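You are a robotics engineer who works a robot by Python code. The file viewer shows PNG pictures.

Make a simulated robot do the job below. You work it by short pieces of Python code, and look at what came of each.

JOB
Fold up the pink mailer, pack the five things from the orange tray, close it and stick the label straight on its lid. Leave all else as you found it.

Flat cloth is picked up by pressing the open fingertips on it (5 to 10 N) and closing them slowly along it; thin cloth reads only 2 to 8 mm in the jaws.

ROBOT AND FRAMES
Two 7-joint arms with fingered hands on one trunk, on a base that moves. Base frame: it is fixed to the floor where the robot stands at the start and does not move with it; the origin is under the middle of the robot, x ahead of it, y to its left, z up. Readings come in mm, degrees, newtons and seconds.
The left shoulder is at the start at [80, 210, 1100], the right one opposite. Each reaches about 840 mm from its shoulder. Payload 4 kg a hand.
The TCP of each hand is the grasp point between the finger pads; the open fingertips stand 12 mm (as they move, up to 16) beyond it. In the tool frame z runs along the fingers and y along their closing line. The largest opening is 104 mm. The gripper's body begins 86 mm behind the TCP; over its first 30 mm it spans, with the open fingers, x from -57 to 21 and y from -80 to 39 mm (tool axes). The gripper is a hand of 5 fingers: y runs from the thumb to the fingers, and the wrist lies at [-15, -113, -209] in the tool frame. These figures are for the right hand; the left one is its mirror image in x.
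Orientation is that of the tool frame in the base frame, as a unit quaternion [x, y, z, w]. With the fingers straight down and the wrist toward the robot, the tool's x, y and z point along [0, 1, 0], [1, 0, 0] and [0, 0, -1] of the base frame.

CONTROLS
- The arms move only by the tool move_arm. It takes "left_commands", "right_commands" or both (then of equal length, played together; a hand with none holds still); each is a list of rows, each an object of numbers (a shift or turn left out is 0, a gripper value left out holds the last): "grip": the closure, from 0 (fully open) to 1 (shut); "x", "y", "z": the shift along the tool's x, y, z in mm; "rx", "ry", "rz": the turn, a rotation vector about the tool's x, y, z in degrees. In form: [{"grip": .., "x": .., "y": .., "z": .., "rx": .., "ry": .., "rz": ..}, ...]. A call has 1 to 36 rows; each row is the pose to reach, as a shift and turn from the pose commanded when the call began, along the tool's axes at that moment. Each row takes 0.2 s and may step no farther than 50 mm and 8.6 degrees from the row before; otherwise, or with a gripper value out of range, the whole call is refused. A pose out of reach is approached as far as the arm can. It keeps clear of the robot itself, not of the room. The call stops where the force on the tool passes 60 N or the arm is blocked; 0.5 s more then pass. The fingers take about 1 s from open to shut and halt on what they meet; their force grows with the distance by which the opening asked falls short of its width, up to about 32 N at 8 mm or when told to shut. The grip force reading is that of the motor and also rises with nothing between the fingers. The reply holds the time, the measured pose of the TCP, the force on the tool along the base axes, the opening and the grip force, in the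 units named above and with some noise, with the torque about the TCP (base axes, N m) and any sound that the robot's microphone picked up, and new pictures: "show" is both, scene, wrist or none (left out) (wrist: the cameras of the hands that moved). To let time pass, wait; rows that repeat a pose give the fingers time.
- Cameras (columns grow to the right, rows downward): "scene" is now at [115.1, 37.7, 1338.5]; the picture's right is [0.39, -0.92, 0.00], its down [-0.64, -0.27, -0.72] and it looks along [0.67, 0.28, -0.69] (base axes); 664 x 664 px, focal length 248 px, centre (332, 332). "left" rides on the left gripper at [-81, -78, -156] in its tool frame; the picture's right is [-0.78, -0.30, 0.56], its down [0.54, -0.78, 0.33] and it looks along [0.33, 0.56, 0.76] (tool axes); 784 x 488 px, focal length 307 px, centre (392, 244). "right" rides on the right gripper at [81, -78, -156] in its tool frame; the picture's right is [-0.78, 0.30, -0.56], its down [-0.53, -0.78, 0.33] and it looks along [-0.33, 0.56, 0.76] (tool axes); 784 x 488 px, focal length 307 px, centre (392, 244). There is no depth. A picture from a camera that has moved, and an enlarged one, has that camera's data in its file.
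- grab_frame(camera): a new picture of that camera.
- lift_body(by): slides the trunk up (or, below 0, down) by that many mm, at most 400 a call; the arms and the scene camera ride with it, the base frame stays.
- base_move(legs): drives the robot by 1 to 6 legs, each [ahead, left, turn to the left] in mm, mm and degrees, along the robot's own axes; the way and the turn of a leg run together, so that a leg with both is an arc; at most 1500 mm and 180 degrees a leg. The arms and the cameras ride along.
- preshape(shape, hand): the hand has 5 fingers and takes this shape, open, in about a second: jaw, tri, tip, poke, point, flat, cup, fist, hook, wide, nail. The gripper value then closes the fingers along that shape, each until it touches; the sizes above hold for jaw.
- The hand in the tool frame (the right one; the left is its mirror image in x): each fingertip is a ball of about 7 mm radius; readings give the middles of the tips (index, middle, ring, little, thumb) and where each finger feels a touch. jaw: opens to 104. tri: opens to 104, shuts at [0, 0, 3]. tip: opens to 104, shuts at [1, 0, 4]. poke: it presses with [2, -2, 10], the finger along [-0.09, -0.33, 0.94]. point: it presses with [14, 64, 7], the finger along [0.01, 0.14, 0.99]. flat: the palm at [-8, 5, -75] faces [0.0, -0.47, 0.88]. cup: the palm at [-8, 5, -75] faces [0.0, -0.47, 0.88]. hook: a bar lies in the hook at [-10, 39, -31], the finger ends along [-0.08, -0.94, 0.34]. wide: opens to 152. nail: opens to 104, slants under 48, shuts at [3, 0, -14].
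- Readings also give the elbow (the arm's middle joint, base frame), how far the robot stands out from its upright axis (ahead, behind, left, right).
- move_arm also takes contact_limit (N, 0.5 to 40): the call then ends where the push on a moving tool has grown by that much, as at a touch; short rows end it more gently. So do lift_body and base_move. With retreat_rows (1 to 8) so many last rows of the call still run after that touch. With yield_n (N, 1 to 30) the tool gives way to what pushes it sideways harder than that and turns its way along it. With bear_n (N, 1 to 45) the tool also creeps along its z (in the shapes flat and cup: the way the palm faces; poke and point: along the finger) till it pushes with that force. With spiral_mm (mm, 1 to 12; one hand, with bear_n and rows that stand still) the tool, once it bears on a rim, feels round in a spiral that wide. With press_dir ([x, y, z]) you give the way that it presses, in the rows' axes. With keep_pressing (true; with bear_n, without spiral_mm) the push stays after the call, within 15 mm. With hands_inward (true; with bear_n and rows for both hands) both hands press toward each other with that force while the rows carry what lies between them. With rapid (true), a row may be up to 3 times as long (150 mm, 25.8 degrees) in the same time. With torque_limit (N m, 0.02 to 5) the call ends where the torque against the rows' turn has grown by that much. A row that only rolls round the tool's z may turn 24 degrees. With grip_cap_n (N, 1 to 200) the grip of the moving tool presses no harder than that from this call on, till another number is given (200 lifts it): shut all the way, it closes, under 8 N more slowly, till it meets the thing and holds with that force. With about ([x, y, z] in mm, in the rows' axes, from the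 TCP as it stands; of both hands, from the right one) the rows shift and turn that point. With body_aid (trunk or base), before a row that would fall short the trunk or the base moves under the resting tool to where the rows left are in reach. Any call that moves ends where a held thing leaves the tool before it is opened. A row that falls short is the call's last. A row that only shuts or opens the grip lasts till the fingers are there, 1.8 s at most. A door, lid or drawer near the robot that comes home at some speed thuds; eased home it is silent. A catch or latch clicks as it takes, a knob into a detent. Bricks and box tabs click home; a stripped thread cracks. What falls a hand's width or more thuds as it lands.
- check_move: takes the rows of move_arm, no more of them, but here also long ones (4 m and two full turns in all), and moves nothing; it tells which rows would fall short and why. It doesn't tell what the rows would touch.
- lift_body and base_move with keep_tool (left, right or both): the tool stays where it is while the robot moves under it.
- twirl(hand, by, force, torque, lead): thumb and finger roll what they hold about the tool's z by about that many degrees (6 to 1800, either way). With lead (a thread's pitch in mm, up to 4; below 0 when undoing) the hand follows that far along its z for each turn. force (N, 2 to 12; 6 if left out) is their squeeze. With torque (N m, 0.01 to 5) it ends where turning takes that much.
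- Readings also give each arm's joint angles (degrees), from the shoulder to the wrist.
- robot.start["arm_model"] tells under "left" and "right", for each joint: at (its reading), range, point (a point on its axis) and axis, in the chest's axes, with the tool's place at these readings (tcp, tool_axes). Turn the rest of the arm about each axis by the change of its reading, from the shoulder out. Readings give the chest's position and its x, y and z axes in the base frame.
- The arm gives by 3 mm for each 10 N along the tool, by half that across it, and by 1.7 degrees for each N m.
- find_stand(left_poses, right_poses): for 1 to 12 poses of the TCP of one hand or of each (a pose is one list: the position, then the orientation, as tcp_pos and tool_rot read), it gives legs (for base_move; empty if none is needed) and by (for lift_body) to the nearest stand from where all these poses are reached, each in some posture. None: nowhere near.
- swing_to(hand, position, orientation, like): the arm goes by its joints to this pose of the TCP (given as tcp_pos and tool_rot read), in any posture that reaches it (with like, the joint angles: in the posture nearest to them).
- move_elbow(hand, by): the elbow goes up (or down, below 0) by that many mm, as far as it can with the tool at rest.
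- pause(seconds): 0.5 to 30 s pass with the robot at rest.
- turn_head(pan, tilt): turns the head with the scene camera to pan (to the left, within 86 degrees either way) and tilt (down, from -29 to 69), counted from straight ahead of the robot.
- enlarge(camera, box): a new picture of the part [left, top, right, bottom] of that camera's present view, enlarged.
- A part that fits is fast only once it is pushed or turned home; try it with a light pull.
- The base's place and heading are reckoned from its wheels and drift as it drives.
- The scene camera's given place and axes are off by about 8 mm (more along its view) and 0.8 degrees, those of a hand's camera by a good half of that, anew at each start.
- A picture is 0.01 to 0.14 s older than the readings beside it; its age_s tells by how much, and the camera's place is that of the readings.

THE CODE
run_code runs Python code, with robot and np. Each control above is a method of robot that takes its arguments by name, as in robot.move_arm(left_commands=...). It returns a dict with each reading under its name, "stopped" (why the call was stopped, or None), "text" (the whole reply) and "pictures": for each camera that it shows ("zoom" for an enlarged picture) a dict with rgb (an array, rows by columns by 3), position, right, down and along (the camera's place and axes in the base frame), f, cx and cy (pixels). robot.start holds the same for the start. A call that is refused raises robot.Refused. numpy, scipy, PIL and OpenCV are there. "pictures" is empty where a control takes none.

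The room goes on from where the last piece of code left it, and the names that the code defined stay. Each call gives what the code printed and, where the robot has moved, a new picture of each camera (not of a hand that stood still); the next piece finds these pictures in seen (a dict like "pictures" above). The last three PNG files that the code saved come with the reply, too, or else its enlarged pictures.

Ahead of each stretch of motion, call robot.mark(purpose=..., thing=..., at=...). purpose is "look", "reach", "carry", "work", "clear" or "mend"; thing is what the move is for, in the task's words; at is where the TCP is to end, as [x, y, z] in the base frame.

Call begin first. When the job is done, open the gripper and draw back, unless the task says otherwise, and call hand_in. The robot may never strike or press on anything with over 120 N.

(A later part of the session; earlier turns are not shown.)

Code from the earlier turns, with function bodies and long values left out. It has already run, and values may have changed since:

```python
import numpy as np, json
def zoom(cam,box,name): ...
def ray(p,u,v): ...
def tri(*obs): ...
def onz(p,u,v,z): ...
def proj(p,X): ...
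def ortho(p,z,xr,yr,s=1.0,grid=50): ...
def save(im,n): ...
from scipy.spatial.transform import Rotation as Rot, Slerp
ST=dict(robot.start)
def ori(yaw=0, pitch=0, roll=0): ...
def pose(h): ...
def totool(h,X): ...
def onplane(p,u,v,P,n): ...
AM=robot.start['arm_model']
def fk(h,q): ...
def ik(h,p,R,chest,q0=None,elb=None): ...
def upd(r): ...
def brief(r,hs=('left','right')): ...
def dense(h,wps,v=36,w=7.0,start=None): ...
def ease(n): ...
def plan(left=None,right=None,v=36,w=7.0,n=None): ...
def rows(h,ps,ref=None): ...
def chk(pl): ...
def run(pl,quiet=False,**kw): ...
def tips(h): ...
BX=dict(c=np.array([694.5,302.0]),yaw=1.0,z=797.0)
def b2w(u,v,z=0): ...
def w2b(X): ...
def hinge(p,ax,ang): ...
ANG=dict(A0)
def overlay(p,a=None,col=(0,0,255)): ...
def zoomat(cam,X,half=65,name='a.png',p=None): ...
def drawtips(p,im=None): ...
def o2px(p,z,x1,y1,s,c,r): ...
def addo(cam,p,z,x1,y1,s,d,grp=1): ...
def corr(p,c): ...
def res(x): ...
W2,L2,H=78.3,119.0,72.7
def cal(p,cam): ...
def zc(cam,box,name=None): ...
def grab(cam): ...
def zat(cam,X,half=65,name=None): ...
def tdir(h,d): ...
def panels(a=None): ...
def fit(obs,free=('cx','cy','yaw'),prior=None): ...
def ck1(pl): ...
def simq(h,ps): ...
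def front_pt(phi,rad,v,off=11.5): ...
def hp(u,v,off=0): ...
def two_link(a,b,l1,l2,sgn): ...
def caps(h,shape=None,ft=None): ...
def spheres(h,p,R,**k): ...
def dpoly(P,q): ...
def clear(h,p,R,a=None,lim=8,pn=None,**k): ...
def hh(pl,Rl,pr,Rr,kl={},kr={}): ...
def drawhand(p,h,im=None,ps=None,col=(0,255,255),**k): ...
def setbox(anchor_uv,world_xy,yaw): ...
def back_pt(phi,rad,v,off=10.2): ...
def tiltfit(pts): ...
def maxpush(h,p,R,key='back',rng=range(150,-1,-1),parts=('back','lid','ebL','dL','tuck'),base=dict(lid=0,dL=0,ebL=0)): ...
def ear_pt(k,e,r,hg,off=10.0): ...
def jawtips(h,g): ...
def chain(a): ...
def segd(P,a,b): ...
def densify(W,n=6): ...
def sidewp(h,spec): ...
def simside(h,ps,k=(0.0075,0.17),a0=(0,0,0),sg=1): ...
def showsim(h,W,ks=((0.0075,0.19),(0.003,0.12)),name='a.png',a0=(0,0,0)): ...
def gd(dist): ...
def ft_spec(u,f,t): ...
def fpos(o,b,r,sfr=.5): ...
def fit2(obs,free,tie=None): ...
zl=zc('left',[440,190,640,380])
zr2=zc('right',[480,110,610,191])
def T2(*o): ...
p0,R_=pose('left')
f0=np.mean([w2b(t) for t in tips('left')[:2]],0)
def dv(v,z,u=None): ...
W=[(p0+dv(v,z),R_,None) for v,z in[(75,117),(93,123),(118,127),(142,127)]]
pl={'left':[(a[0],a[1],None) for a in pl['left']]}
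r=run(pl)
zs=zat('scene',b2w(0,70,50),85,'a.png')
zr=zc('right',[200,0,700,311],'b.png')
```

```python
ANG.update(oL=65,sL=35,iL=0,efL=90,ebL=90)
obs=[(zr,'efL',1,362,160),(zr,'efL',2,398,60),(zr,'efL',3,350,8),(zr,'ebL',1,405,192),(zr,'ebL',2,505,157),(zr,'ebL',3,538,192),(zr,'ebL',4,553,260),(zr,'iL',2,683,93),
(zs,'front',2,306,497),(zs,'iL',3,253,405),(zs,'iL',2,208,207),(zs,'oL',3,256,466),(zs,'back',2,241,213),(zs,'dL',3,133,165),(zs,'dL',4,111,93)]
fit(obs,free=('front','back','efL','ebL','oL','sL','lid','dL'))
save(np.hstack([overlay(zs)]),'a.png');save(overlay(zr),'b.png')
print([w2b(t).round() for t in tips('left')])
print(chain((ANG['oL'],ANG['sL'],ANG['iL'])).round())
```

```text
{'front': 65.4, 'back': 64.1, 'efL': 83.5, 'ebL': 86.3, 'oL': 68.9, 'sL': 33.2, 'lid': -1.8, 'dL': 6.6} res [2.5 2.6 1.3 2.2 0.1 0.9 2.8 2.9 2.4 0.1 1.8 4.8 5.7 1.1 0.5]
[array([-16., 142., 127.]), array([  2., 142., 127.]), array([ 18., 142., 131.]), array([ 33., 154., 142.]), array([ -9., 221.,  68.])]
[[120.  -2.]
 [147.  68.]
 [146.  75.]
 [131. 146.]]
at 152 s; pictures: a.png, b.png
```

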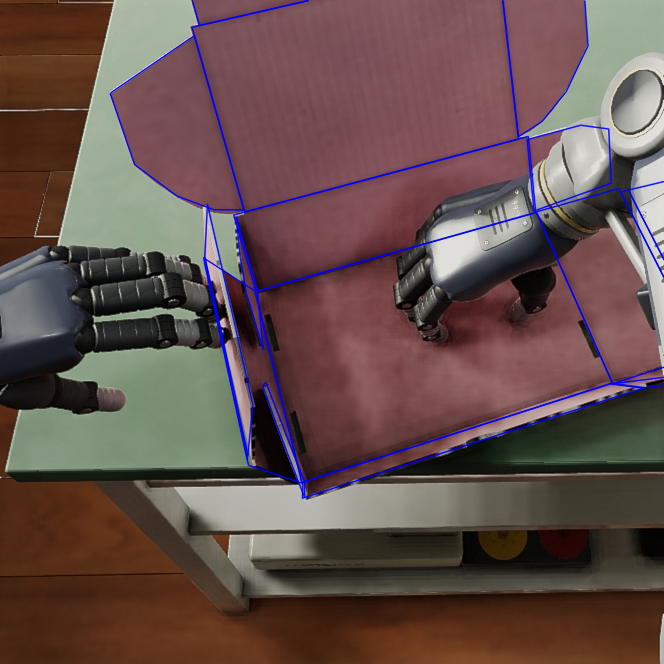

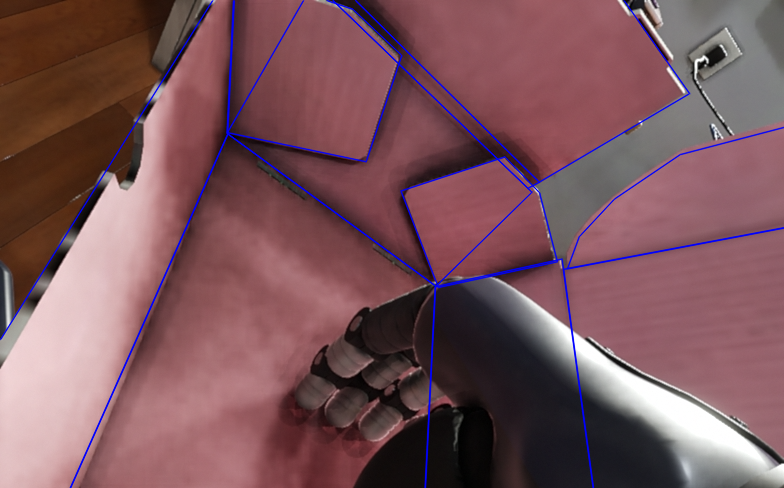

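```python
def tippose(h,uvz,ry,pit,g,roll=0,idx=(0,1)):
    R_=ori(BX['yaw']+ry,pit,roll);t=jawtips(h,g)[list(idx)].mean(0);return (b2w(*uvz)-R_@t,R_,g)
def wallmax(h,P,name='front',lo=60,hi=110):
    # smallest wall angle that is clear of the thumb
    for a in np.arange(lo,hi,.5):
        c=[x for x in clear(h,P[0],P[1],{name:a},lim=0,ft=jawtips(h,P[2])) if x[0]==name and x[1] in('th1','th2','t4','thenar','palm')]
        if not c: return a
for pit in(-15,-22):
  for g in(.35,.5):
    for uF in(-55,-62):
        print(pit,g,uF,[(ry,wallmax('right',tippose('right',(uF,-35,7.2),ry,pit,g))) for ry in(0,15,30,45,55,65)])
print(ST['right_joint angles'],AM['right']['range'])
```

```text
-15 0.35 -55 [(0, np.float64(63.0)), (15, np.float64(64.5)), (30, np.float64(70.5)), (45, np.float64(81.0)), (55, np.float64(88.0)), (65, np.float64(95.0))]
-15 0.35 -62 [(0, np.float64(60.0)), (15, np.float64(60.0)), (30, np.float64(63.5)), (45, np.float64(73.5)), (55, np.float64(82.0)), (65, np.float64(90.0))]
-15 0.5 -55 [(0, np.float64(73.0)), (15, np.float64(74.5)), (30, np.float64(84.0)), (45, np.float64(90.0)), (55, np.float64(94.0)), (65, np.float64(98.5))]
-15 0.5 -62 [(0, np.float64(65.0)), (15, np.float64(66.5)), (30, np.float64(72.0)), (45, np.float64(83.0)), (55, np.float64(88.5)), (65, np.float64(93.5))]
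-22 0.35 -55 [(0, np.float64(66.5)), (15, np.float64(68.5)), (30, np.float64(74.0)), (45, np.float64(82.5)), (55, np.float64(89.0)), (65, np.float64(95.5))]
-22 0.35 -62 [(0, np.float64(60.0)), (15, np.float64(60.0)), (30, np.float64(67.0)), (45, np.float64(76.0)), (55, np.float64(83.0)), (65, np.float64(90.0))]
-22 0.5 -55 [(0, np.float64(77.0)), (15, np.float64(78.0)), (30, np.float64(82.0)), (45, np.float64(88.0)), (55, np.float64(93.5)), (65, np.float64(60.0))]
-22 0.5 -62 [(0, np.float64(70.5)), (15, np.float64(71.5)), (30, np.float64(76.0)), (45, np.float64(82.5)), (55, np.float64(87.5)), (65, np.float64(93.5))]
[-28.6, 20.9, 25.5, 75.2, 28.8, -96.8, -92.5] [[-107.0, 107.0], [-66.0, 124.0], [-147.0, 147.0], [2.0, 147.0], [-164.0, 164.0], [-115.0, 115.0], [-172.0, 172.0]]
at 152 s; pictures: none, as the robot has not moved
```

```python
g=.35
print(pose('right')[0], Rot.from_matrix(pose('right')[1]@ori(BX['yaw']+80,0).T).as_rotvec(degrees=True).round(1))
p0,R0_=pose('right')
A=tippose('right',(-58,-35,7.2),15,-15,g);B=tippose('right',(-58,-35,7.2),58,-15,g)
Hv=tippose('right',(-56,-35,62),15,-15,g)
W=[(p0+[0,0,45],R0_,.5),tippose('right',(-10,-15,100),55,-5,.42),tippose('right',(-48,-32,100),22,-13,g),Hv]
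pl=plan(right=W)
full=pl['right']+[a for a in densify([Hv,A,B],5)]
q=simq('right',full);print(q[::2])
print(ck1({'right':full}))
for a in full[::2]: print(w2b(a[0]).round(),clear('right',a[0],a[1],lim=6,ft=jawtips('right',a[2])),hh(*pose('left'),a[0],a[1],kr=dict(ft=jawtips('right',a[2]))))
print(clear('right',B[0],B[1],{'front':89},lim=10,ft=jawtips('right',g)))
print(clear('right',B[0],B[1],{'front':89,'oL':90,'sL':90,'iL':0,'efL':90},lim=15,ft=jawtips('right',g)))
```

```text
[612.4 304.1 815. ] [ 0.5 -0.2  2.3]
[[ -29.   22.   25.   77.   29.  -99.  -91.]
 [ -30.   22.   26.   86.   28. -104.  -81.]
 [ -34.   18.   27.   98.   24. -103.  -65.]
 [ -38.   13.   27.  107.   20. -101.  -49.]
 [ -42.    9.   26.  113.   13.  -99.  -33.]
 [ -46.    5.   24.  118.    5. -100.  -16.]
 [ -49.   -1.   22.  115.    3.  -93.   -6.]
 [ -49.   -2.   22.  114.    3.  -90.   -6.]
 [ -49.   -4.   22.  111.    3.  -85.   -5.]
 [ -49.   -6.   21.  108.    4.  -81.   -4.]
 [ -47.   -3.   26.  106.   11.  -84.  -28.]
 [ -45.    2.   29.  102.   16.  -89.  -50.]]
every row is in reach
[ -3. -39.  26.] [] ('t1', 'f1', 134)
[ -6. -39.  73.] [] ('t2', 'f1', 123)
[-22. -42. 101.] [] ('t0', 'f0', 120)
[-41. -44. 109.] [] ('t0', 'f0', 126)
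[-63. -46. 112.] [] ('t0', 'f0', 134)
[-84. -44. 113.] [] ('t0', 'f0', 143)
[-94. -43.  77.] [] ('t0', 'f0', 149)
[-94. -43.  66.] [] ('t0', 'palm', 150)
[-95. -43.  44.] [] ('t0', 'palm', 149)
[-96. -43.  22.] [('base', 't1', -2), ('base', 't0', -1), ('base', 't2', 2), ('front', 'th2', 4), ('front', 'th1', 4), ('table', 't1', 3), ('table', 't0', 3)] ('t0', 'palm', 151)
[-89. -52.  22.] [('base', 't1', -2), ('base', 't0', -1), ('base', 't2', 2), ('front', 'th2', -5), ('front', 'th1', 1), ('table', 't1', 3), ('table', 't0', 3)] ('t0', 'palm', 150)
[-83. -62.  22.] [('base', 't1', -2), ('base', 't0', -1), ('base', 't2', 2), ('front', 'th2', -11), ('front', 't4', -4), ('front', 'th1', 4), ('table', 't1', 3), ('table', 't0', 3)] ('t0', 'palm', 151)
[('base', 't1', -2), ('base', 't0', -1), ('base', 't2', 2), ('front', 'thenar', 1), ('front', 'th1', 2), ('front', 'th2', 3), ('table', 't1', 3), ('table', 't0', 3), ('table', 't2', 6)]
[('base', 't1', -2), ('base', 't0', -1), ('base', 't2', 2), ('front', 'thenar', 1), ('front', 'th1', 2), ('front', 'th2', 3), ('table', 't1', 3), ('table', 't0', 3), ('table', 't2', 6)]
at 152 s; pictures: scene
```

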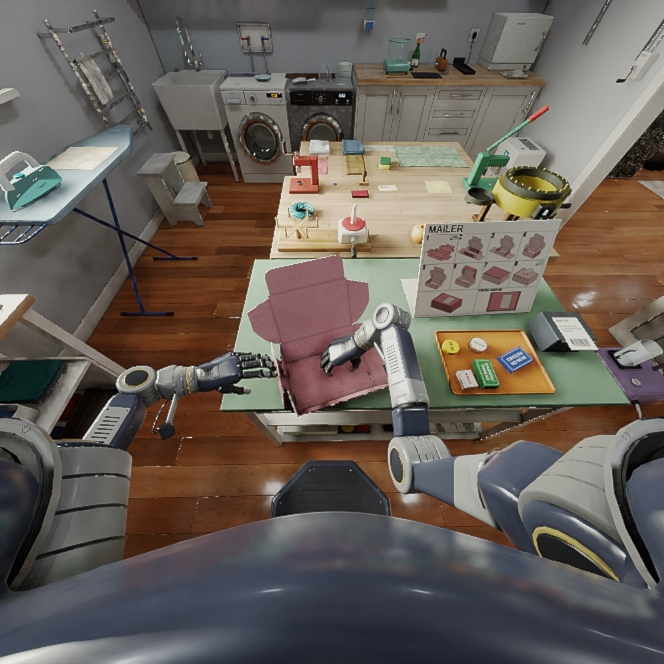

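```python
W=[(p0+[0,0,55],R0_,.5),tippose('right',(-10,-15,112),55,-5,.42),tippose('right',(-48,-32,112),22,-13,g),tippose('right',(-56,-35,78),15,-15,g)]
pl=plan(right=W);N=len(pl['right'])
pL,RL=pose('left')
pl['left']=[(pL,RL,float(np.interp(i,[0,N-4],[.25,.5]))) for i in range(N)]
robot.mark(purpose='reach',thing='front wall of the pink mailer',at=W[-1][0].round().tolist())
r=run(pl)
print([w2b(t).round() for t in tips('right')],[w2b(t).round() for t in tips('left')])
print(Rot.from_matrix(pose('right')[1]@W[-1][1].T).as_rotvec(degrees=True).round(1))
zs=zat('scene',b2w(0,30,50),100);save(drawtips(zs,overlay(zs)),'a.png');Rp=grab('right');save(drawtips(Rp,overlay(Rp)),'b.png')
```

```text
t 155.8 stopped: None
right [526.2, 270.8, 885.0] [0.473, 0.871, -0.12, -0.061] F [-0.8, 0.3, 0.4] gap 65.3 gf 0.1 q [-45.6, -0.6, 18.9, 116.6, 2.1, -94.5, -5.5]
left [539.3, 513.6, 903.9] [0.935, 0.146, 0.048, 0.319] F [0.6, 0.2, 0.3] gap 51.5 gf 0.1 q [-70.6, -41.8, 68.2, 92.8, 117.0, -71.0, -97.8]
[array([-60., -28.,  67.]), array([-57., -45.,  67.]), array([-50., -61.,  70.]), array([-46., -74.,  82.]), array([-136.,  -54.,   89.])] [array([-14., 156., 117.]), array([  4., 155., 118.]), array([ 19., 156., 121.]), array([ 35., 162., 132.]), array([ -8., 209.,  77.])]
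[-0.6  0.2 -0. ]
at 156 s; pictures: scene, right, left, a.png, b.png
```

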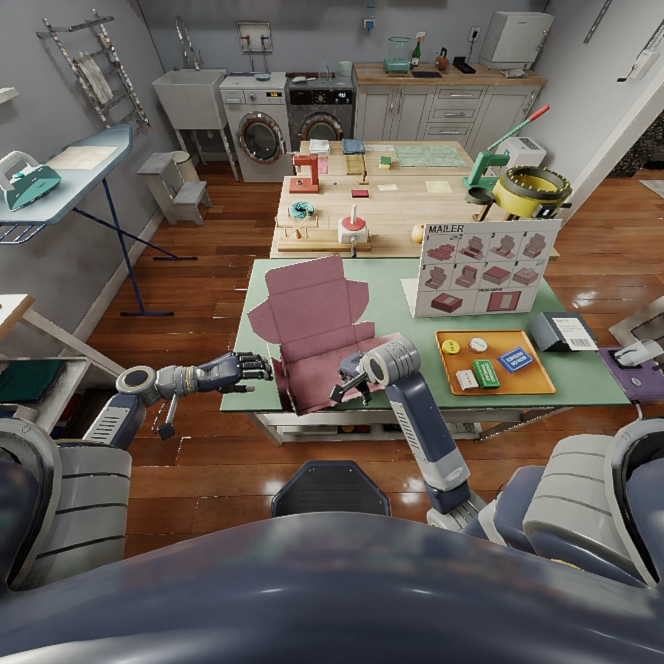

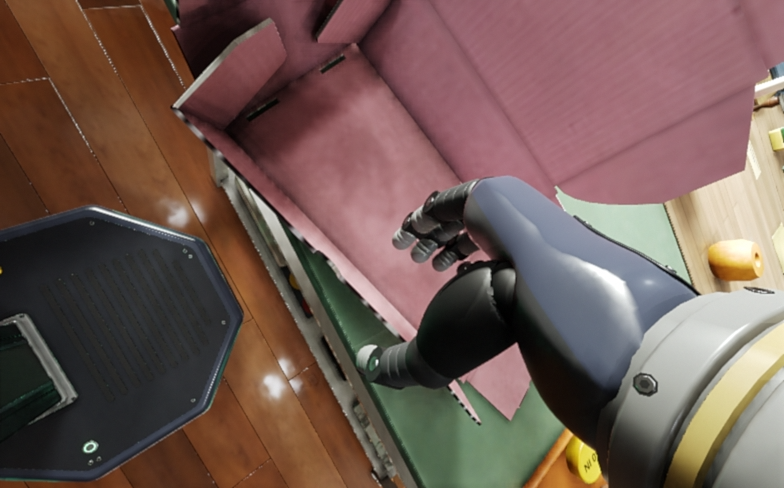

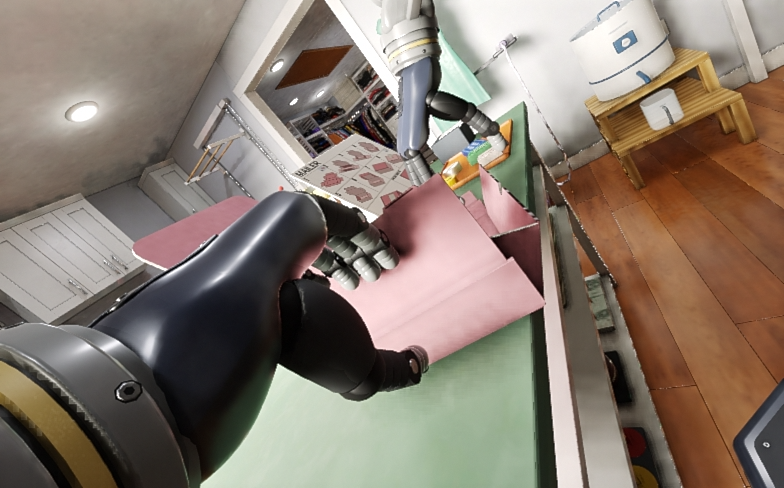

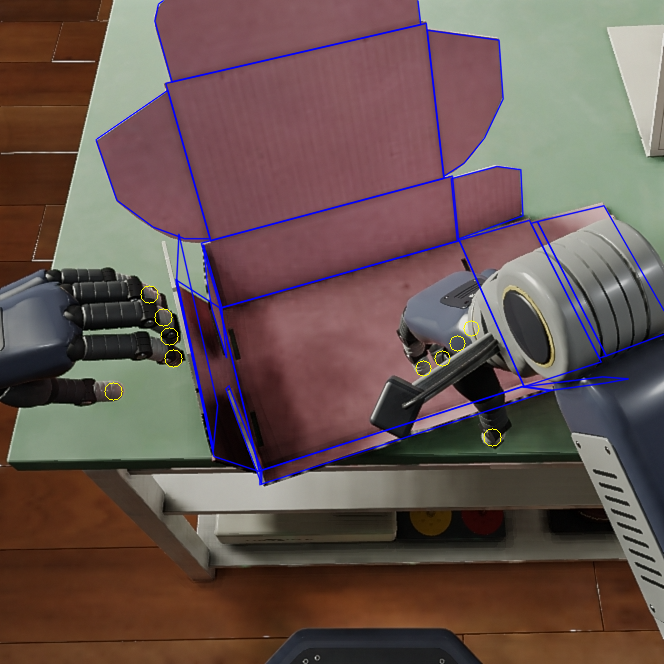

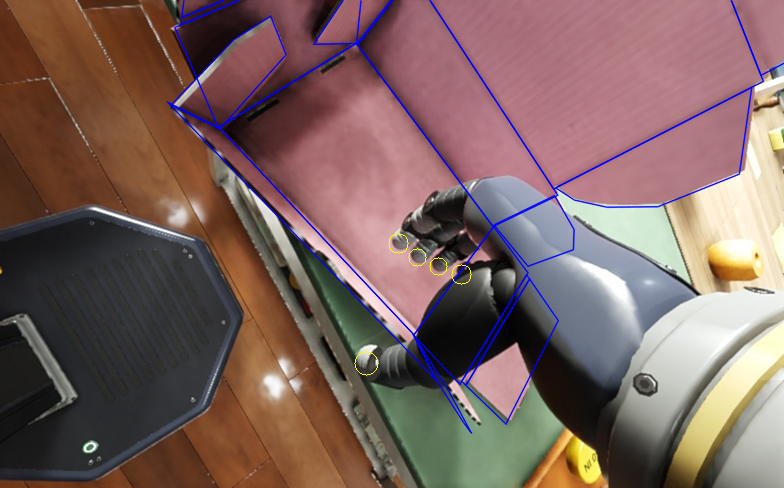

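```python
A=tippose('right',(-58,-35,9),15,-15,g)
pl=plan(right=[(A[0],A[1],None)],v=16)
pl={'right':[(a[0],a[1],None) for a in pl['right']]}
robot.mark(purpose='reach',thing='base of the pink mailer',at=A[0].round().tolist())
r=run(pl)
print([w2b(t).round(1) for t in tips('right')])
def pivot(h,piv,angs,pre=3,post=1):
    p,R=pose(h);o=[(p,R,None)]*pre
    for a in angs:
        Q=Rot.from_euler('z',a,degrees=True).as_matrix();o.append((piv+Q@(p-piv),Q@R,None))
    return o+[o[-1]]*post
piv=tips('right')[:2].mean(0)
ps=pivot('right',piv,[3,9,16,23,30,36,40,42],pre=3)
robot.mark(purpose='work',thing='front wall of the pink mailer',at=ps[-1][0].round().tolist())
r=run({'right':ps},bear_n=14,keep_pressing=True,press_dir=(np.array([0,0,-1.])@pose('right')[1]).round(3).tolist())
print([w2b(t).round(1) for t in tips('right')])
zs=zat('scene',b2w(-30,60,50),70);save(np.hstack([zs['rgb'],drawtips(zs,overlay(zs,{'front':88}))]),'a.png');Rp=grab('right');save(drawtips(Rp,overlay(Rp,{'front':88})),'b.png')
```

```text
t 157.3 stopped: None
right [526.8, 271.2, 826.8] [0.474, 0.871, -0.113, -0.064] F [0.4, -0.2, -0.1] gap 65.3 gf 0.1 q [-45.4, -6.6, 17.5, 109.0, 3.9, -80.6, -4.3]
[array([-59.7, -27.7,   8.8]), array([-55.9, -45.1,   9.3]), array([-49.3, -60.9,  12.2]), array([-44.8, -73.7,  23.6]), array([-134.8,  -53.9,   30.7])]
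t 160.2 stopped: None
right [550.0, 258.1, 824.4] [0.136, 0.984, -0.118, -0.016] F [3.6, 2.9, 12.9] gap 64.7 gf 17.3 q [-39.1, 2.6, 25.3, 100.8, 19.2, -90.9, -58.1]
  >> right_touch: [[9.5, 47.1, 10.7], -, -, -, [-5.1, -36.6, -40.4]]
[array([-57.7, -26.4,   7.4]), array([-47.5, -38.2,   7.9]), array([-34.1, -47.8,  12.3]), array([-21.9, -53.3,  22.4]), array([-96.8, -91.5,  25. ])]
at 160 s; pictures: scene, right, a.png, b.png
```

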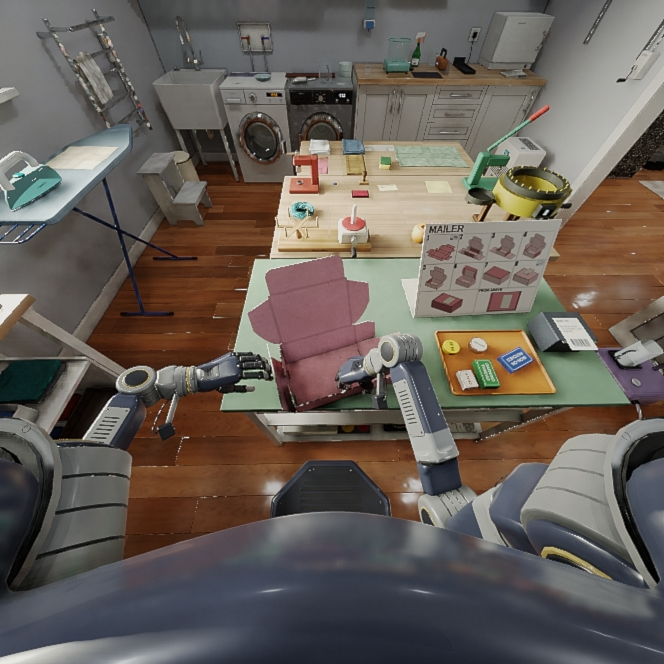

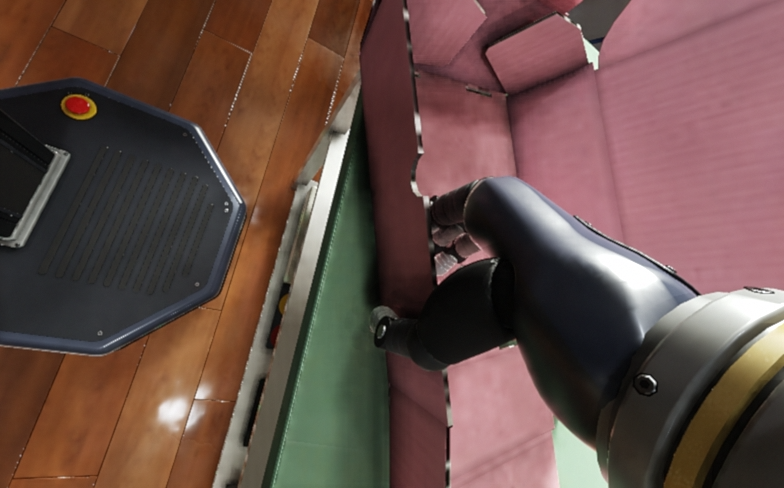

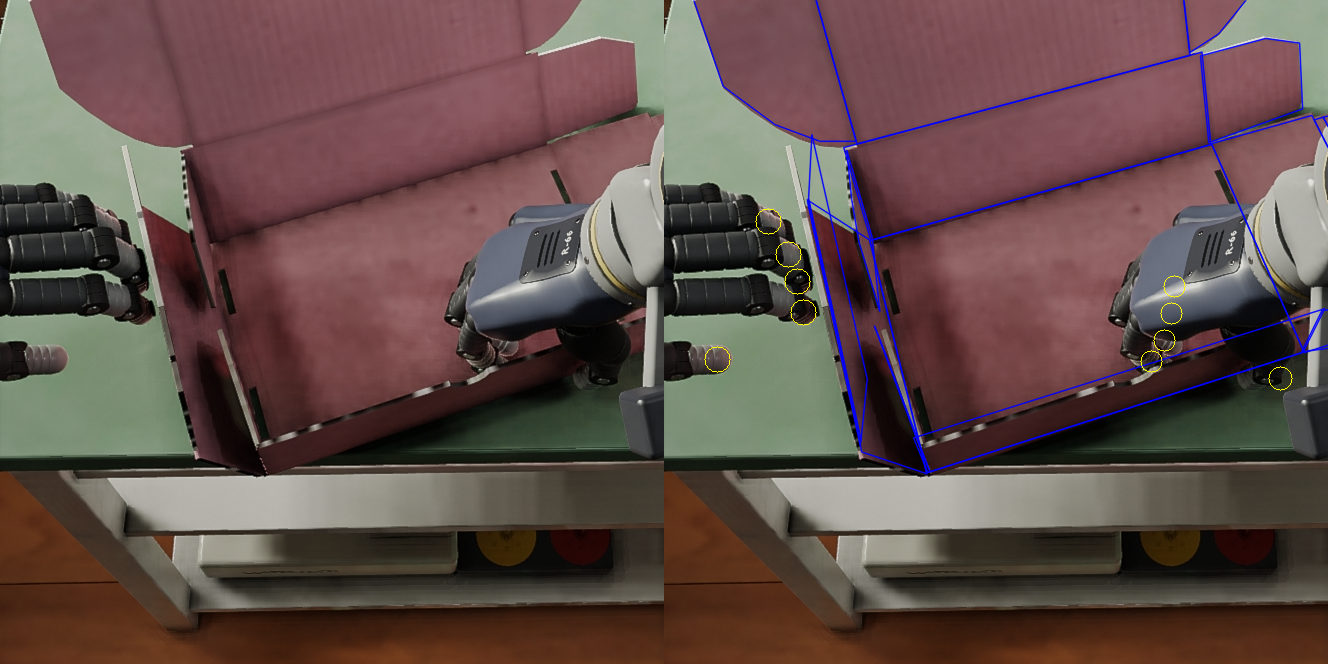

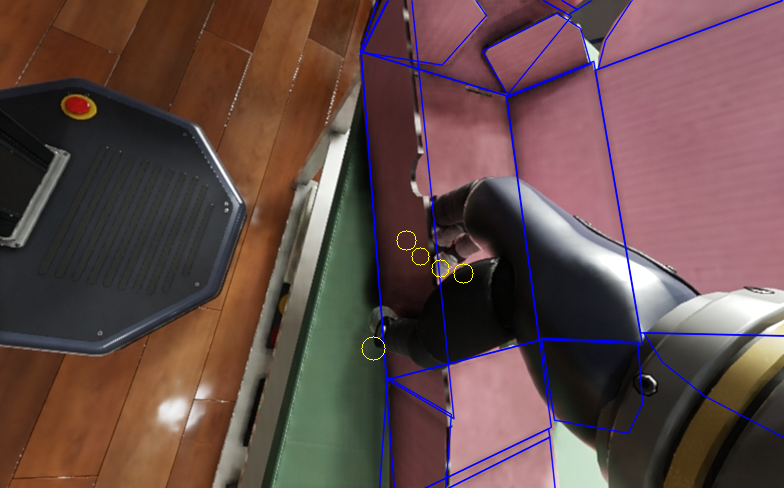

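```python
ANG['front']=86
obs=[(zs,'front',2,260,443),(zs,'base',3,263,471),(zs,'base',2,211,242),(zs,'base',1,548,143),(zs,'back',2,189,148),(zs,'iL',2,128,146),(zs,'oL',3,199,457),(zs,'oL',2,145,206),(Rp,'efL',2,487,14),(Rp,'ebL',1,485,48),(Rp,'ebL',2,557,13),(Rp,'front',3,450,425),(zs,'efL',2,222,330)]
fit(obs,free=('cx','cy','yaw','front','back','efL','ebL','oL','sL'))
pn=panels()
for k in ['efL','ebL']: print(k,[w2b(x).round().tolist() for x in pn[k]])
print(ST['right_fingertips'],ST['right_ft_torque'])
```

```text
{'cx': 603.8, 'cy': 338.8, 'yaw': 18.5, 'front': 85.3, 'back': 62.6, 'efL': 84.7, 'ebL': 83.8, 'oL': 66.0, 'sL': 28.4} res [1.3 4.  0.7 1.9 3.6 1.6 0.4 1.9 1.4 1.6 1.3 1.9 1.8]
efL [[-78.0, 117.0, 2.0], [-5.0, 124.0, 8.0], [-9.0, 124.0, 61.0], [-36.0, 122.0, 71.0], [-84.0, 117.0, 71.0]]
ebL [[79.0, 117.0, 2.0], [14.0, 125.0, 36.0], [38.0, 125.0, 83.0], [66.0, 122.0, 82.0], [111.0, 117.0, 63.0]]
[[4.4, 43.1, 3.5], [-10.6, 39.0, 4.0], [-27.1, 37.5, -0.1], [-40.3, 37.2, -10.5], [0.7, -34.8, 4.3]] [0.7, -0.13, -0.19]
at 160 s; pictures: none, as the robot has not moved
```

```python
piv=tips('right')[0]
ps=pivot('right',piv,[2.5,5],pre=0,post=2)
robot.mark(purpose='work',thing='front wall of the pink mailer',at=ps[-1][0].round().tolist())
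r=run({'right':ps},bear_n=14,keep_pressing=True,press_dir=(np.array([0,0,-1.])@pose('right')[1]).round(3).tolist())
print([w2b(t).round(1) for t in tips('right')])
zs=zat('scene',b2w(-30,60,50),70);save(np.hstack([zs['rgb'],drawtips(zs,overlay(zs,{'front':89}))]),'a.png')
zl=zc('left',[400,130,600,330]);save(np.hstack([zl['rgb'],overlay(zl,{'front':89})]),'b.png')
```

```text
t 161.4 stopped: None
right [549.8, 258.6, 821.8] [0.087, 0.989, -0.122, -0.013] F [-0.9, 5.5, 15.2] gap 36.3 gf 1.3 q [-38.4, 4.4, 25.3, 98.4, 19.3, -92.9, -64.2]
  >> right_touch: [[9.8, 27.1, 10.8], -, -, -, [-6.5, -34.2, -47.7]]
[array([-69.9, -35. ,   8.9]), array([-56.5, -44.5,   9.7]), array([-43.4, -53.5,  13.1]), array([-27. , -57.4,  24.7]), array([-88. , -79.6,  21.4])]
at 161 s; pictures: scene, right, a.png, b.png
```

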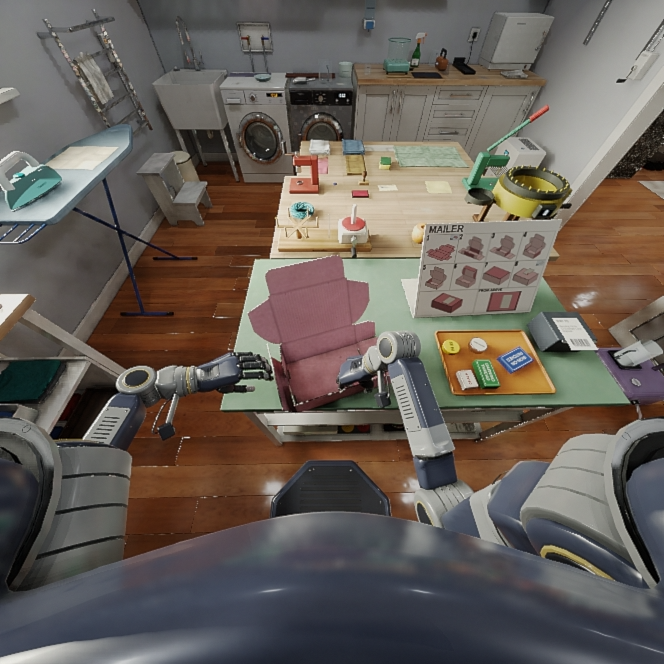

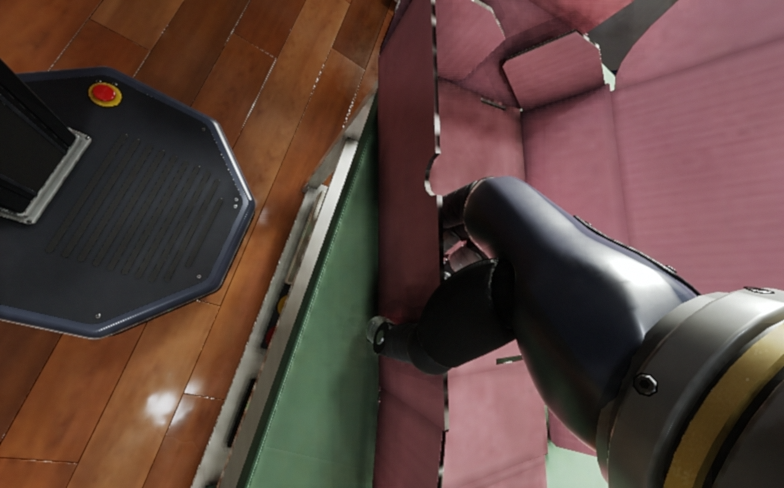

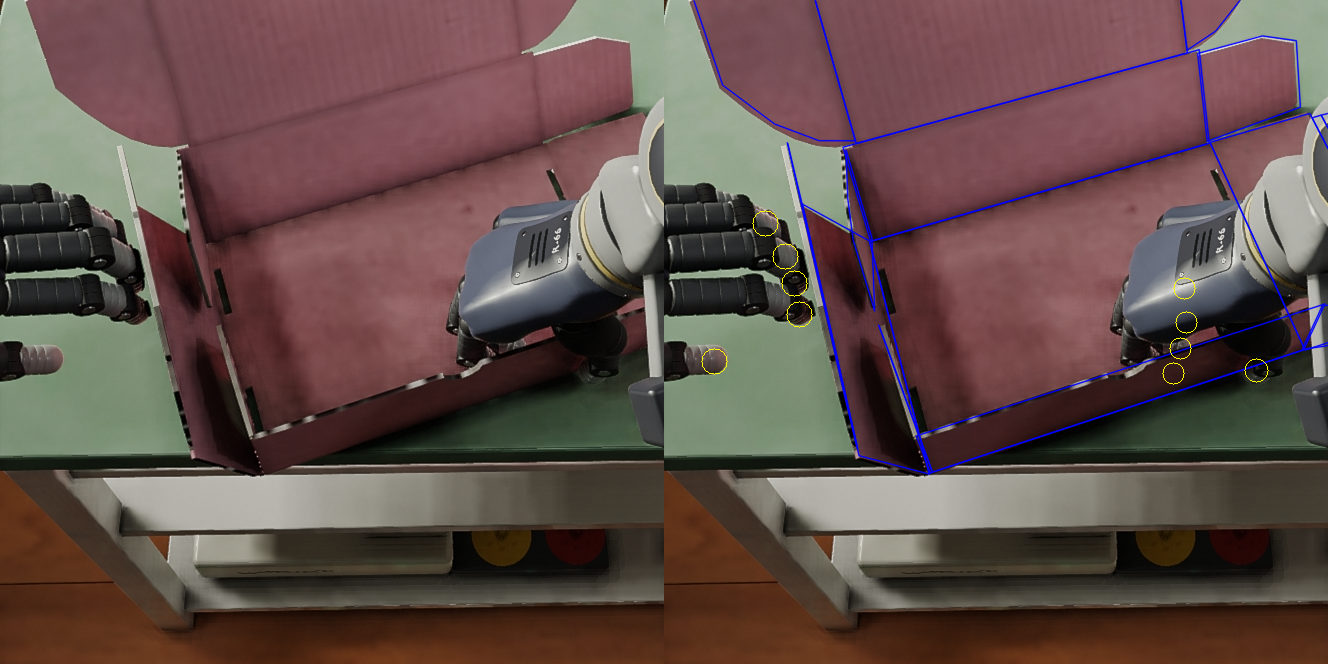

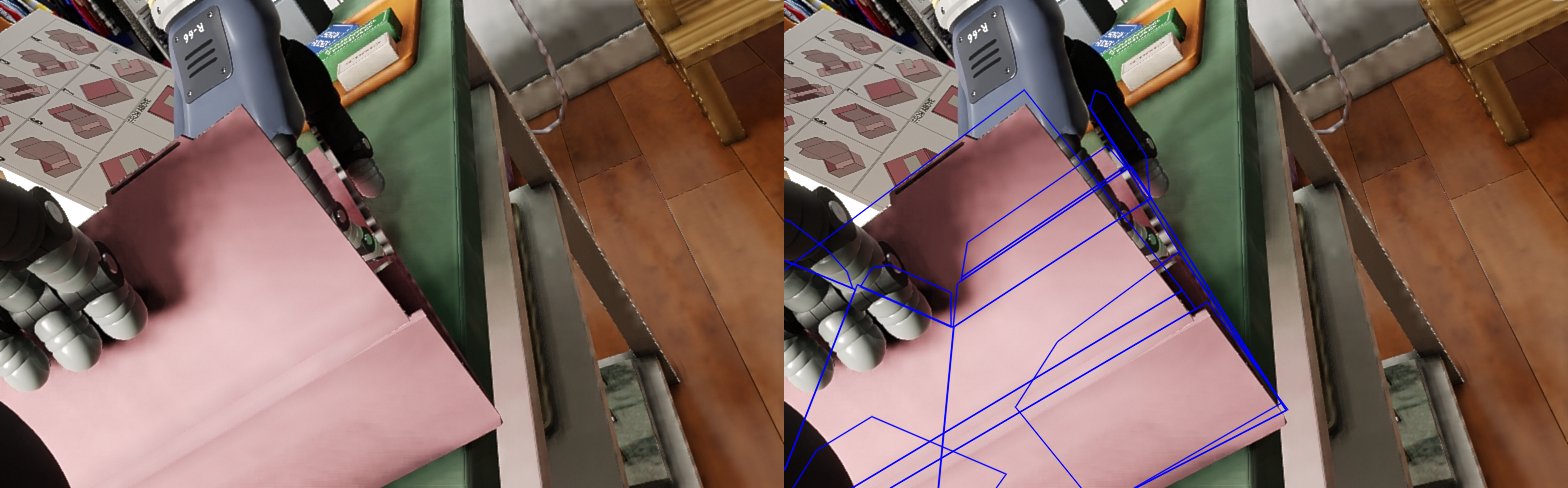

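```python
ANG['front']=88.5
def root(o): return np.array([119.3+73*np.cos(np.radians(o)),-1+73*np.sin(np.radians(o))])
def fing(o,s,r):
    a=np.radians(o+s);d=np.array([np.cos(a),np.sin(a)]);return root(o)+r*d+8.7*np.array([d[1],-d[0]])
def Lw(o,s,r,pit,g=.5,u=-5): return sidewp('left',[((u,*fing(o,s,r)),pit,g)])[0]
print(w2b(pose('left')[0]),w2b(Lw(66,28,52,38)[0]))
W=[Lw(80,38,52,37),Lw(89,45,52,35),Lw(90,60,50,32),Lw(90,71,48,29),Lw(90,78,47,27)]
W=[(a[0],a[1],None) for a in W]
pl=plan(left=W,v=12);pl={'left':[(a[0],a[1],None) for a in pl['left']]}
print(len(pl['left']),ck1(pl))
print(hh(W[-1][0],W[-1][1],*pose('right')),clear('left',W[-1][0],W[-1][1],{'oL':90,'sL':78,'iL':0},lim=12))
robot.mark(purpose='work',thing='left side wall of the pink mailer',at=W[-1][0].round().tolist())
r=run(pl,contact_limit=6)
print([w2b(t).round(1) for t in tips('left')],r.get('left_touch'))
zs=zat('scene',b2w(0,70,50),70);save(np.hstack([zs['rgb'],drawtips(zs,overlay(zs,{'oL':90,'sL':78}))]),'a.png')
zr=zc('right',[380,0,680,187],'b.png')
```

```text
[ -7.2 186.6 100.7] [ -5.  182.8 101.3]
10 every row is in reach
('f0', 'palm', 80) [('efL', 't4', 3), ('oL', 't4', 8), ('iL', 't0', -3), ('iL', 't1', -2), ('iL', 't2', 2)]
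t 165.9 stopped: stopped in row 10 (left hand): the force on the tool changed by as much as was asked; the commanded pose now lies on the row's line, as far along as the tool got
left [564.6, 440.4, 887.6] [0.956, 0.157, 0.039, 0.246] F [-0.8, 0.8, 1.2] gap 52.1 gf 0.1 q [-83.6, -39.8, 65.9, 99.1, 101.9, -53.5, -81.5]
  >> left_touch: [-, [9.7, 33.0, 12.2], -, -, -]
  >> right_touch: [[9.2, 26.2, 10.9], -, -, -, [-5.9, -33.3, -47.2]]
  >> stopped in row 10 (left hand): the force on the tool changed by as much as was asked; the commanded pose now lies on the row's line, as far along as the tool got
[array([-11.5,  78.1,  96.7]), array([ 6.4, 77. , 98.1]), array([ 21.8,  79.2, 100.8]), array([ 38.5,  83.3, 111.6]), array([ -4.8, 137.9,  64.7])] [None, [9.7, 33.0, 12.2], None, None, None]
at 166 s; pictures: scene, left, a.png, b.png
```

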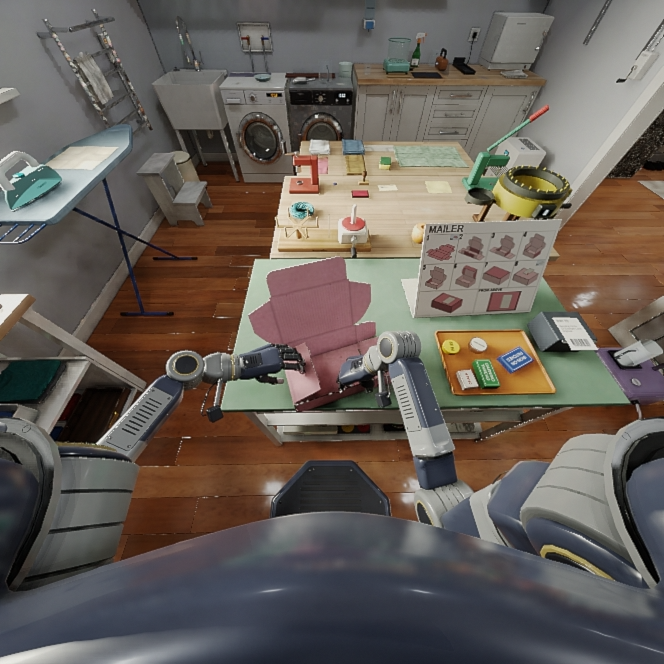

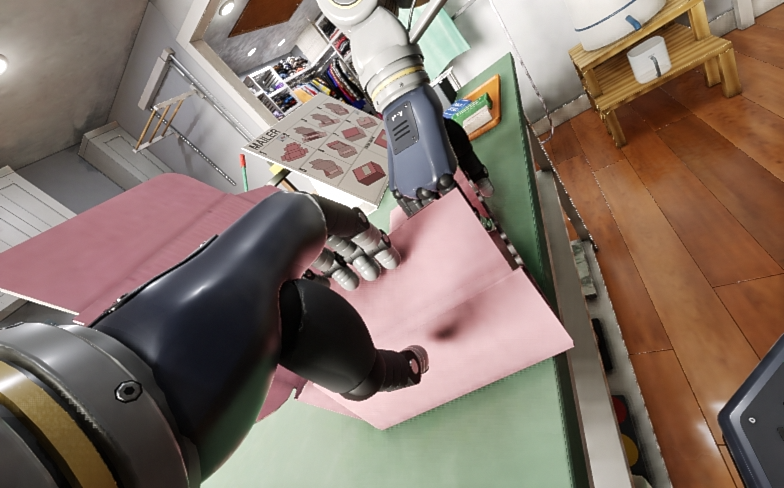

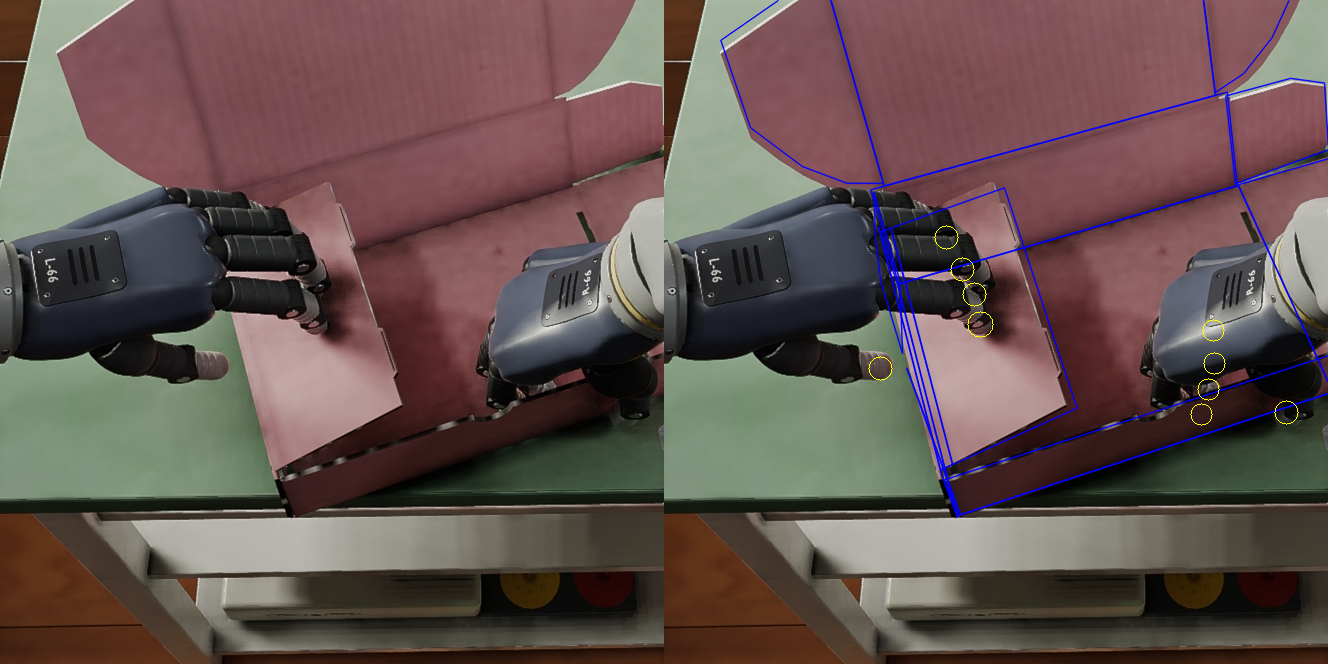

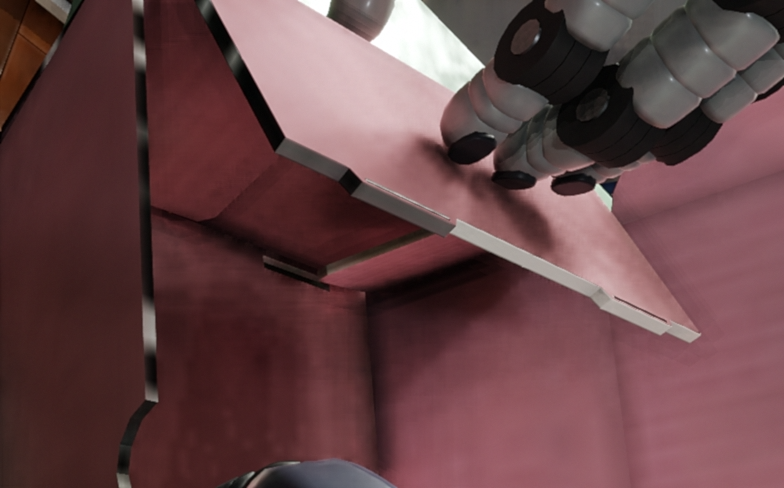

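```python
ANG.update(oL=90,sL=69,iL=0,ebL=130,efL=90)
obs=[(zs,'front',2,283,478),(zs,'base',1,575,185),(zs,'back',3,566,97),(zs,'iL',2,331,183),(zs,'iL',3,401,405),(zs,'oL',3,277,480),(zs,'dL',3,87,137),(zs,'dL',4,58,52),(zr,'ebL',1,322,275),(zr,'efL',1,205,219),(zr,'iL',3,280,146),(zr,'iL',2,697,338),(zr,'base',2,366,292)]
fit(obs,free=('cx','cy','yaw','front','back','efL','ebL','oL','sL','lid'))
pn=panels()
for k in ['efL','ebL','iL']: print(k,[w2b(x).round().tolist() for x in pn[k]])
save(drawtips(zr,overlay(zr)),'b.png')
r=robot.check_move(left_commands=[{'x':0}]);print(r['text'])
```

```text
{'cx': 603.8, 'cy': 338.0, 'yaw': 18.7, 'front': 89.1, 'back': 65.0, 'efL': 88.4, 'ebL': 112.2, 'oL': 87.7, 'sL': 73.4, 'lid': 0.9} res [0.6 0.2 2.  0.3 1.8 1.5 0.8 0.2 0.8 0.5 0.7 0.3 0.9]
efL [[-78.0, 117.0, 2.0], [-4.0, 119.0, 3.0], [-5.0, 119.0, 56.0], [-31.0, 118.0, 68.0], [-80.0, 117.0, 71.0]]
ebL [[79.0, 117.0, 2.0], [17.0, 89.0, 31.0], [39.0, 89.0, 79.0], [66.0, 99.0, 80.0], [108.0, 117.0, 64.0]]
iL [[-75.0, 115.0, 77.0], [75.0, 115.0, 77.0], [72.0, 48.0, 100.0], [-72.0, 48.0, 100.0]]
every row is in reach
left fingertips at the last pose, as now bent (base frame): [[568.0, 408.0, 900.0], [586.0, 413.0, 900.0], [600.0, 420.0, 903.0], [614.0, 429.0, 915.0], [556.0, 467.0, 869.0]]
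at 166 s; pictures: scene, b.png
```

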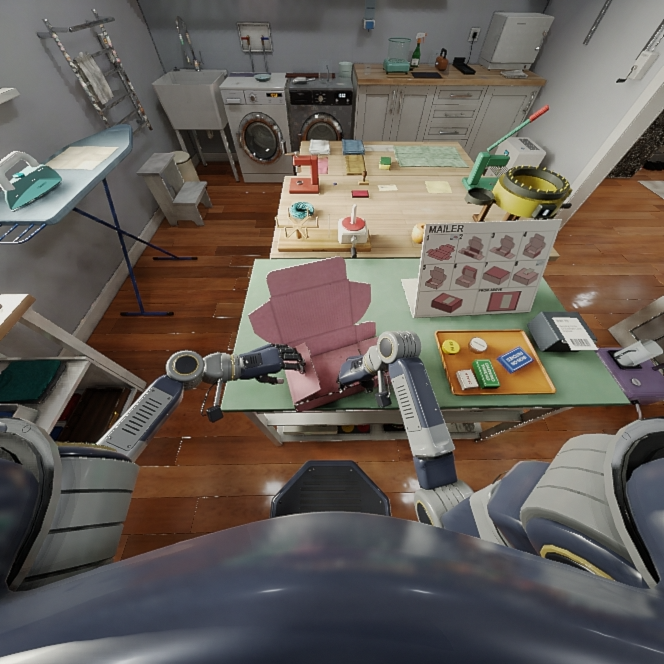

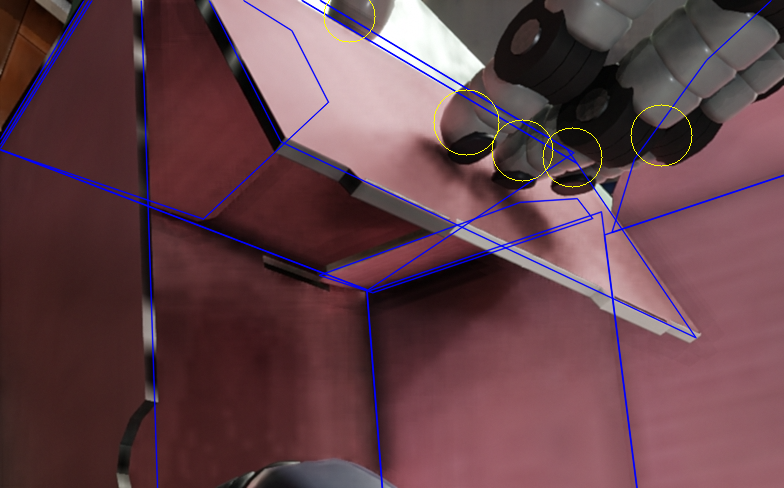

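```python
def lidhook(phi,rho=268,off=11,v=-62,ry=0,pit=15,g=.2):
    a=np.radians(phi);q=np.array([W2,-1.5])+rho*np.array([np.cos(a),np.sin(a)])+off*np.array([np.sin(a),-np.cos(a)])
    return tippose('right',(q[0],v,q[1]),ry,pit,g)
p0,R0_=pose('right')
print([w2b(x).round().tolist() for x in panels()['tuck']])
W=[(p0+[0,0,16],R0_,.2),tippose('right',(-55,-45,95),48,-10,.2),tippose('right',(20,-62,215),20,5,.2),tippose('right',(150,-62,305),0,15,.2),tippose('right',(208,-62,290),0,15,.2),lidhook(65.5,268,26)]
pre=[(p0+[0,0,4],R0_,.2),(p0+[0,0,8],R0_,.2)]
pl=plan(right=W,v=40);path=pre+pl['right']
pull=densify([lidhook(65.5,268,26),lidhook(72),lidhook(80),lidhook(87),lidhook(92)],2)
print(len(path));q=simq('right',path+pull);print(q[::3])
print(ck1({'right':path+pull}))
for a in path[2:]: print(w2b(a[0]).round(),clear('right',a[0],a[1],lim=12,ft=jawtips('right',a[2])),hh(*pose('left'),a[0],a[1],kr=dict(ft=jawtips('right',a[2]))))
a=lidhook(90);print(clear('right',a[0],a[1],{'back':90,'lid':0},lim=12,ft=jawtips('right',.2)))
```

```text
[[170.0, -105.0, 203.0], [170.0, 105.0, 203.0], [190.0, 105.0, 248.0], [195.0, 99.0, 260.0], [197.0, 87.0, 264.0], [197.0, -87.0, 264.0], [195.0, -99.0, 260.0], [190.0, -105.0, 248.0]]
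18
[[ -38.    5.   25.   98.   19.  -94.  -64.]
 [ -38.    6.   26.  103.   19.  -98.  -61.]
 [ -35.    8.   30.  121.   21. -107.  -44.]
 [ -36.   18.   30.  124.   14. -104.  -27.]
 [ -39.   36.   23.  114.   -6.  -98.  -14.]
 [ -38.   42.   22.   94.  -11.  -81.   -8.]
 [ -39.   36.   23.   92.  -10.  -73.   -7.]
 [ -42.   31.   23.  106.   -9.  -82.   -7.]
 [ -44.   26.   24.  118.   -9.  -89.   -6.]]
every row is in reach
[-75. -58.  25.] [('base', 't1', 1), ('base', 't0', 1), ('base', 't2', 5), ('front', 'th2', -2), ('front', 'th1', -2), ('front', 'thenar', 3), ('table', 't1', 5), ('table', 't0', 6), ('table', 't2', 9)] ('f0', 'palm', 82)
[-77. -61.  49.] [('front', 'th2', 9), ('front', 't4', 11)] ('t0', 'f0', 79)
[-86. -75.  89.] [('front', 't0', 9)] ('f0', 'f0', 92)
[-87. -78. 121.] [] ('f0', 'f0', 104)
[-80. -78. 146.] [] ('f0', 't0', 111)
[-66. -78. 169.] [] ('f0', 't0', 117)
[-49. -78. 190.] [] ('f1', 't0', 128)
[-30. -77. 212.] [] ('f1', 't0', 140)
[ -6. -74. 236.] [] ('f2', 't0', 157)
[ 26. -69. 264.] [] ('f2', 't0', 180)
[ 62. -64. 286.] [] ('f1', 't4', 184)
[ 99. -60. 296.] [] ('f2', 't4', 188)
[144. -59. 290.] [] ('f2', 't4', 194)
[162. -60. 272.] [] ('f2', 't4', 191)
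[165. -60. 241.] [('tuck', 'f1', 2), ('tuck', 't1', 3), ('tuck', 'f0', 3)] ('f2', 't4', 177)
[165. -60. 223.] [('tuck', 'f3', -4), ('tuck', 't3', -3), ('tuck', 'f1', -3)] ('f2', 't4', 170)
[('tuck', 'f1', -5), ('tuck', 'f0', -3), ('tuck', 't1', -2)]
at 166 s; pictures: scene
```

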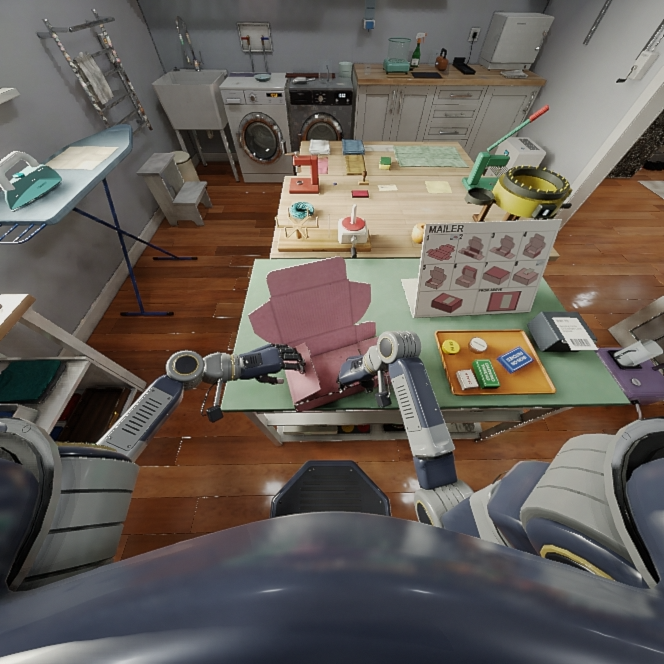

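```python
W=[(p0+[0,0,24],R0_,.2),tippose('right',(-52,-45,108),48,-10,.2),tippose('right',(20,-58,228),20,0,.2),tippose('right',(150,-55,312),0,8,.2),tippose('right',(222,-55,300),0,8,.2)]
pre=[(p0+[0,0,4],R0_,.2),(p0+[0,0,8],R0_,.2)]
pl=plan(right=W,v=40);path=pre+[(a[0]+[0,0,max(0,12-(a[0][2]-p0[2]))],a[1],.2) for a in pl['right']]
robot.mark(purpose='reach',thing='lid of the pink mailer',at=W[-1][0].round().tolist())
r=run({'right':path})
print(r['left_force'],[w2b(t).round(1) for t in tips('right')])
zs=zat('scene',b2w(0,50,50),80);save(np.hstack([zs['rgb'],drawtips(zs,overlay(zs))]),'a.png');Rp=grab('right');save(drawtips(Rp,overlay(Rp)),'b.png')
```

```text
t 169.8 stopped: None
right [784.5, 343.3, 1092.1] [0.582, 0.811, 0.047, 0.044] F [0.6, 0.2, 0.6] gap 82.0 gf 0.0 q [-36.2, 51.5, 19.1, 85.7, -15.1, -89.5, -7.2]
  >> left_touch: [-, [10.0, 31.2, 12.8], -, -, -]
[-0.2, -0.1, 3.9] [array([222.2, -47. , 290.7]), array([222.6, -63.7, 290.5]), array([220.9, -80.6, 295.3]), array([219.5, -95. , 310.3]), array([123.7, -52.9, 280.2])]
at 170 s; pictures: scene, right, a.png, b.png
```

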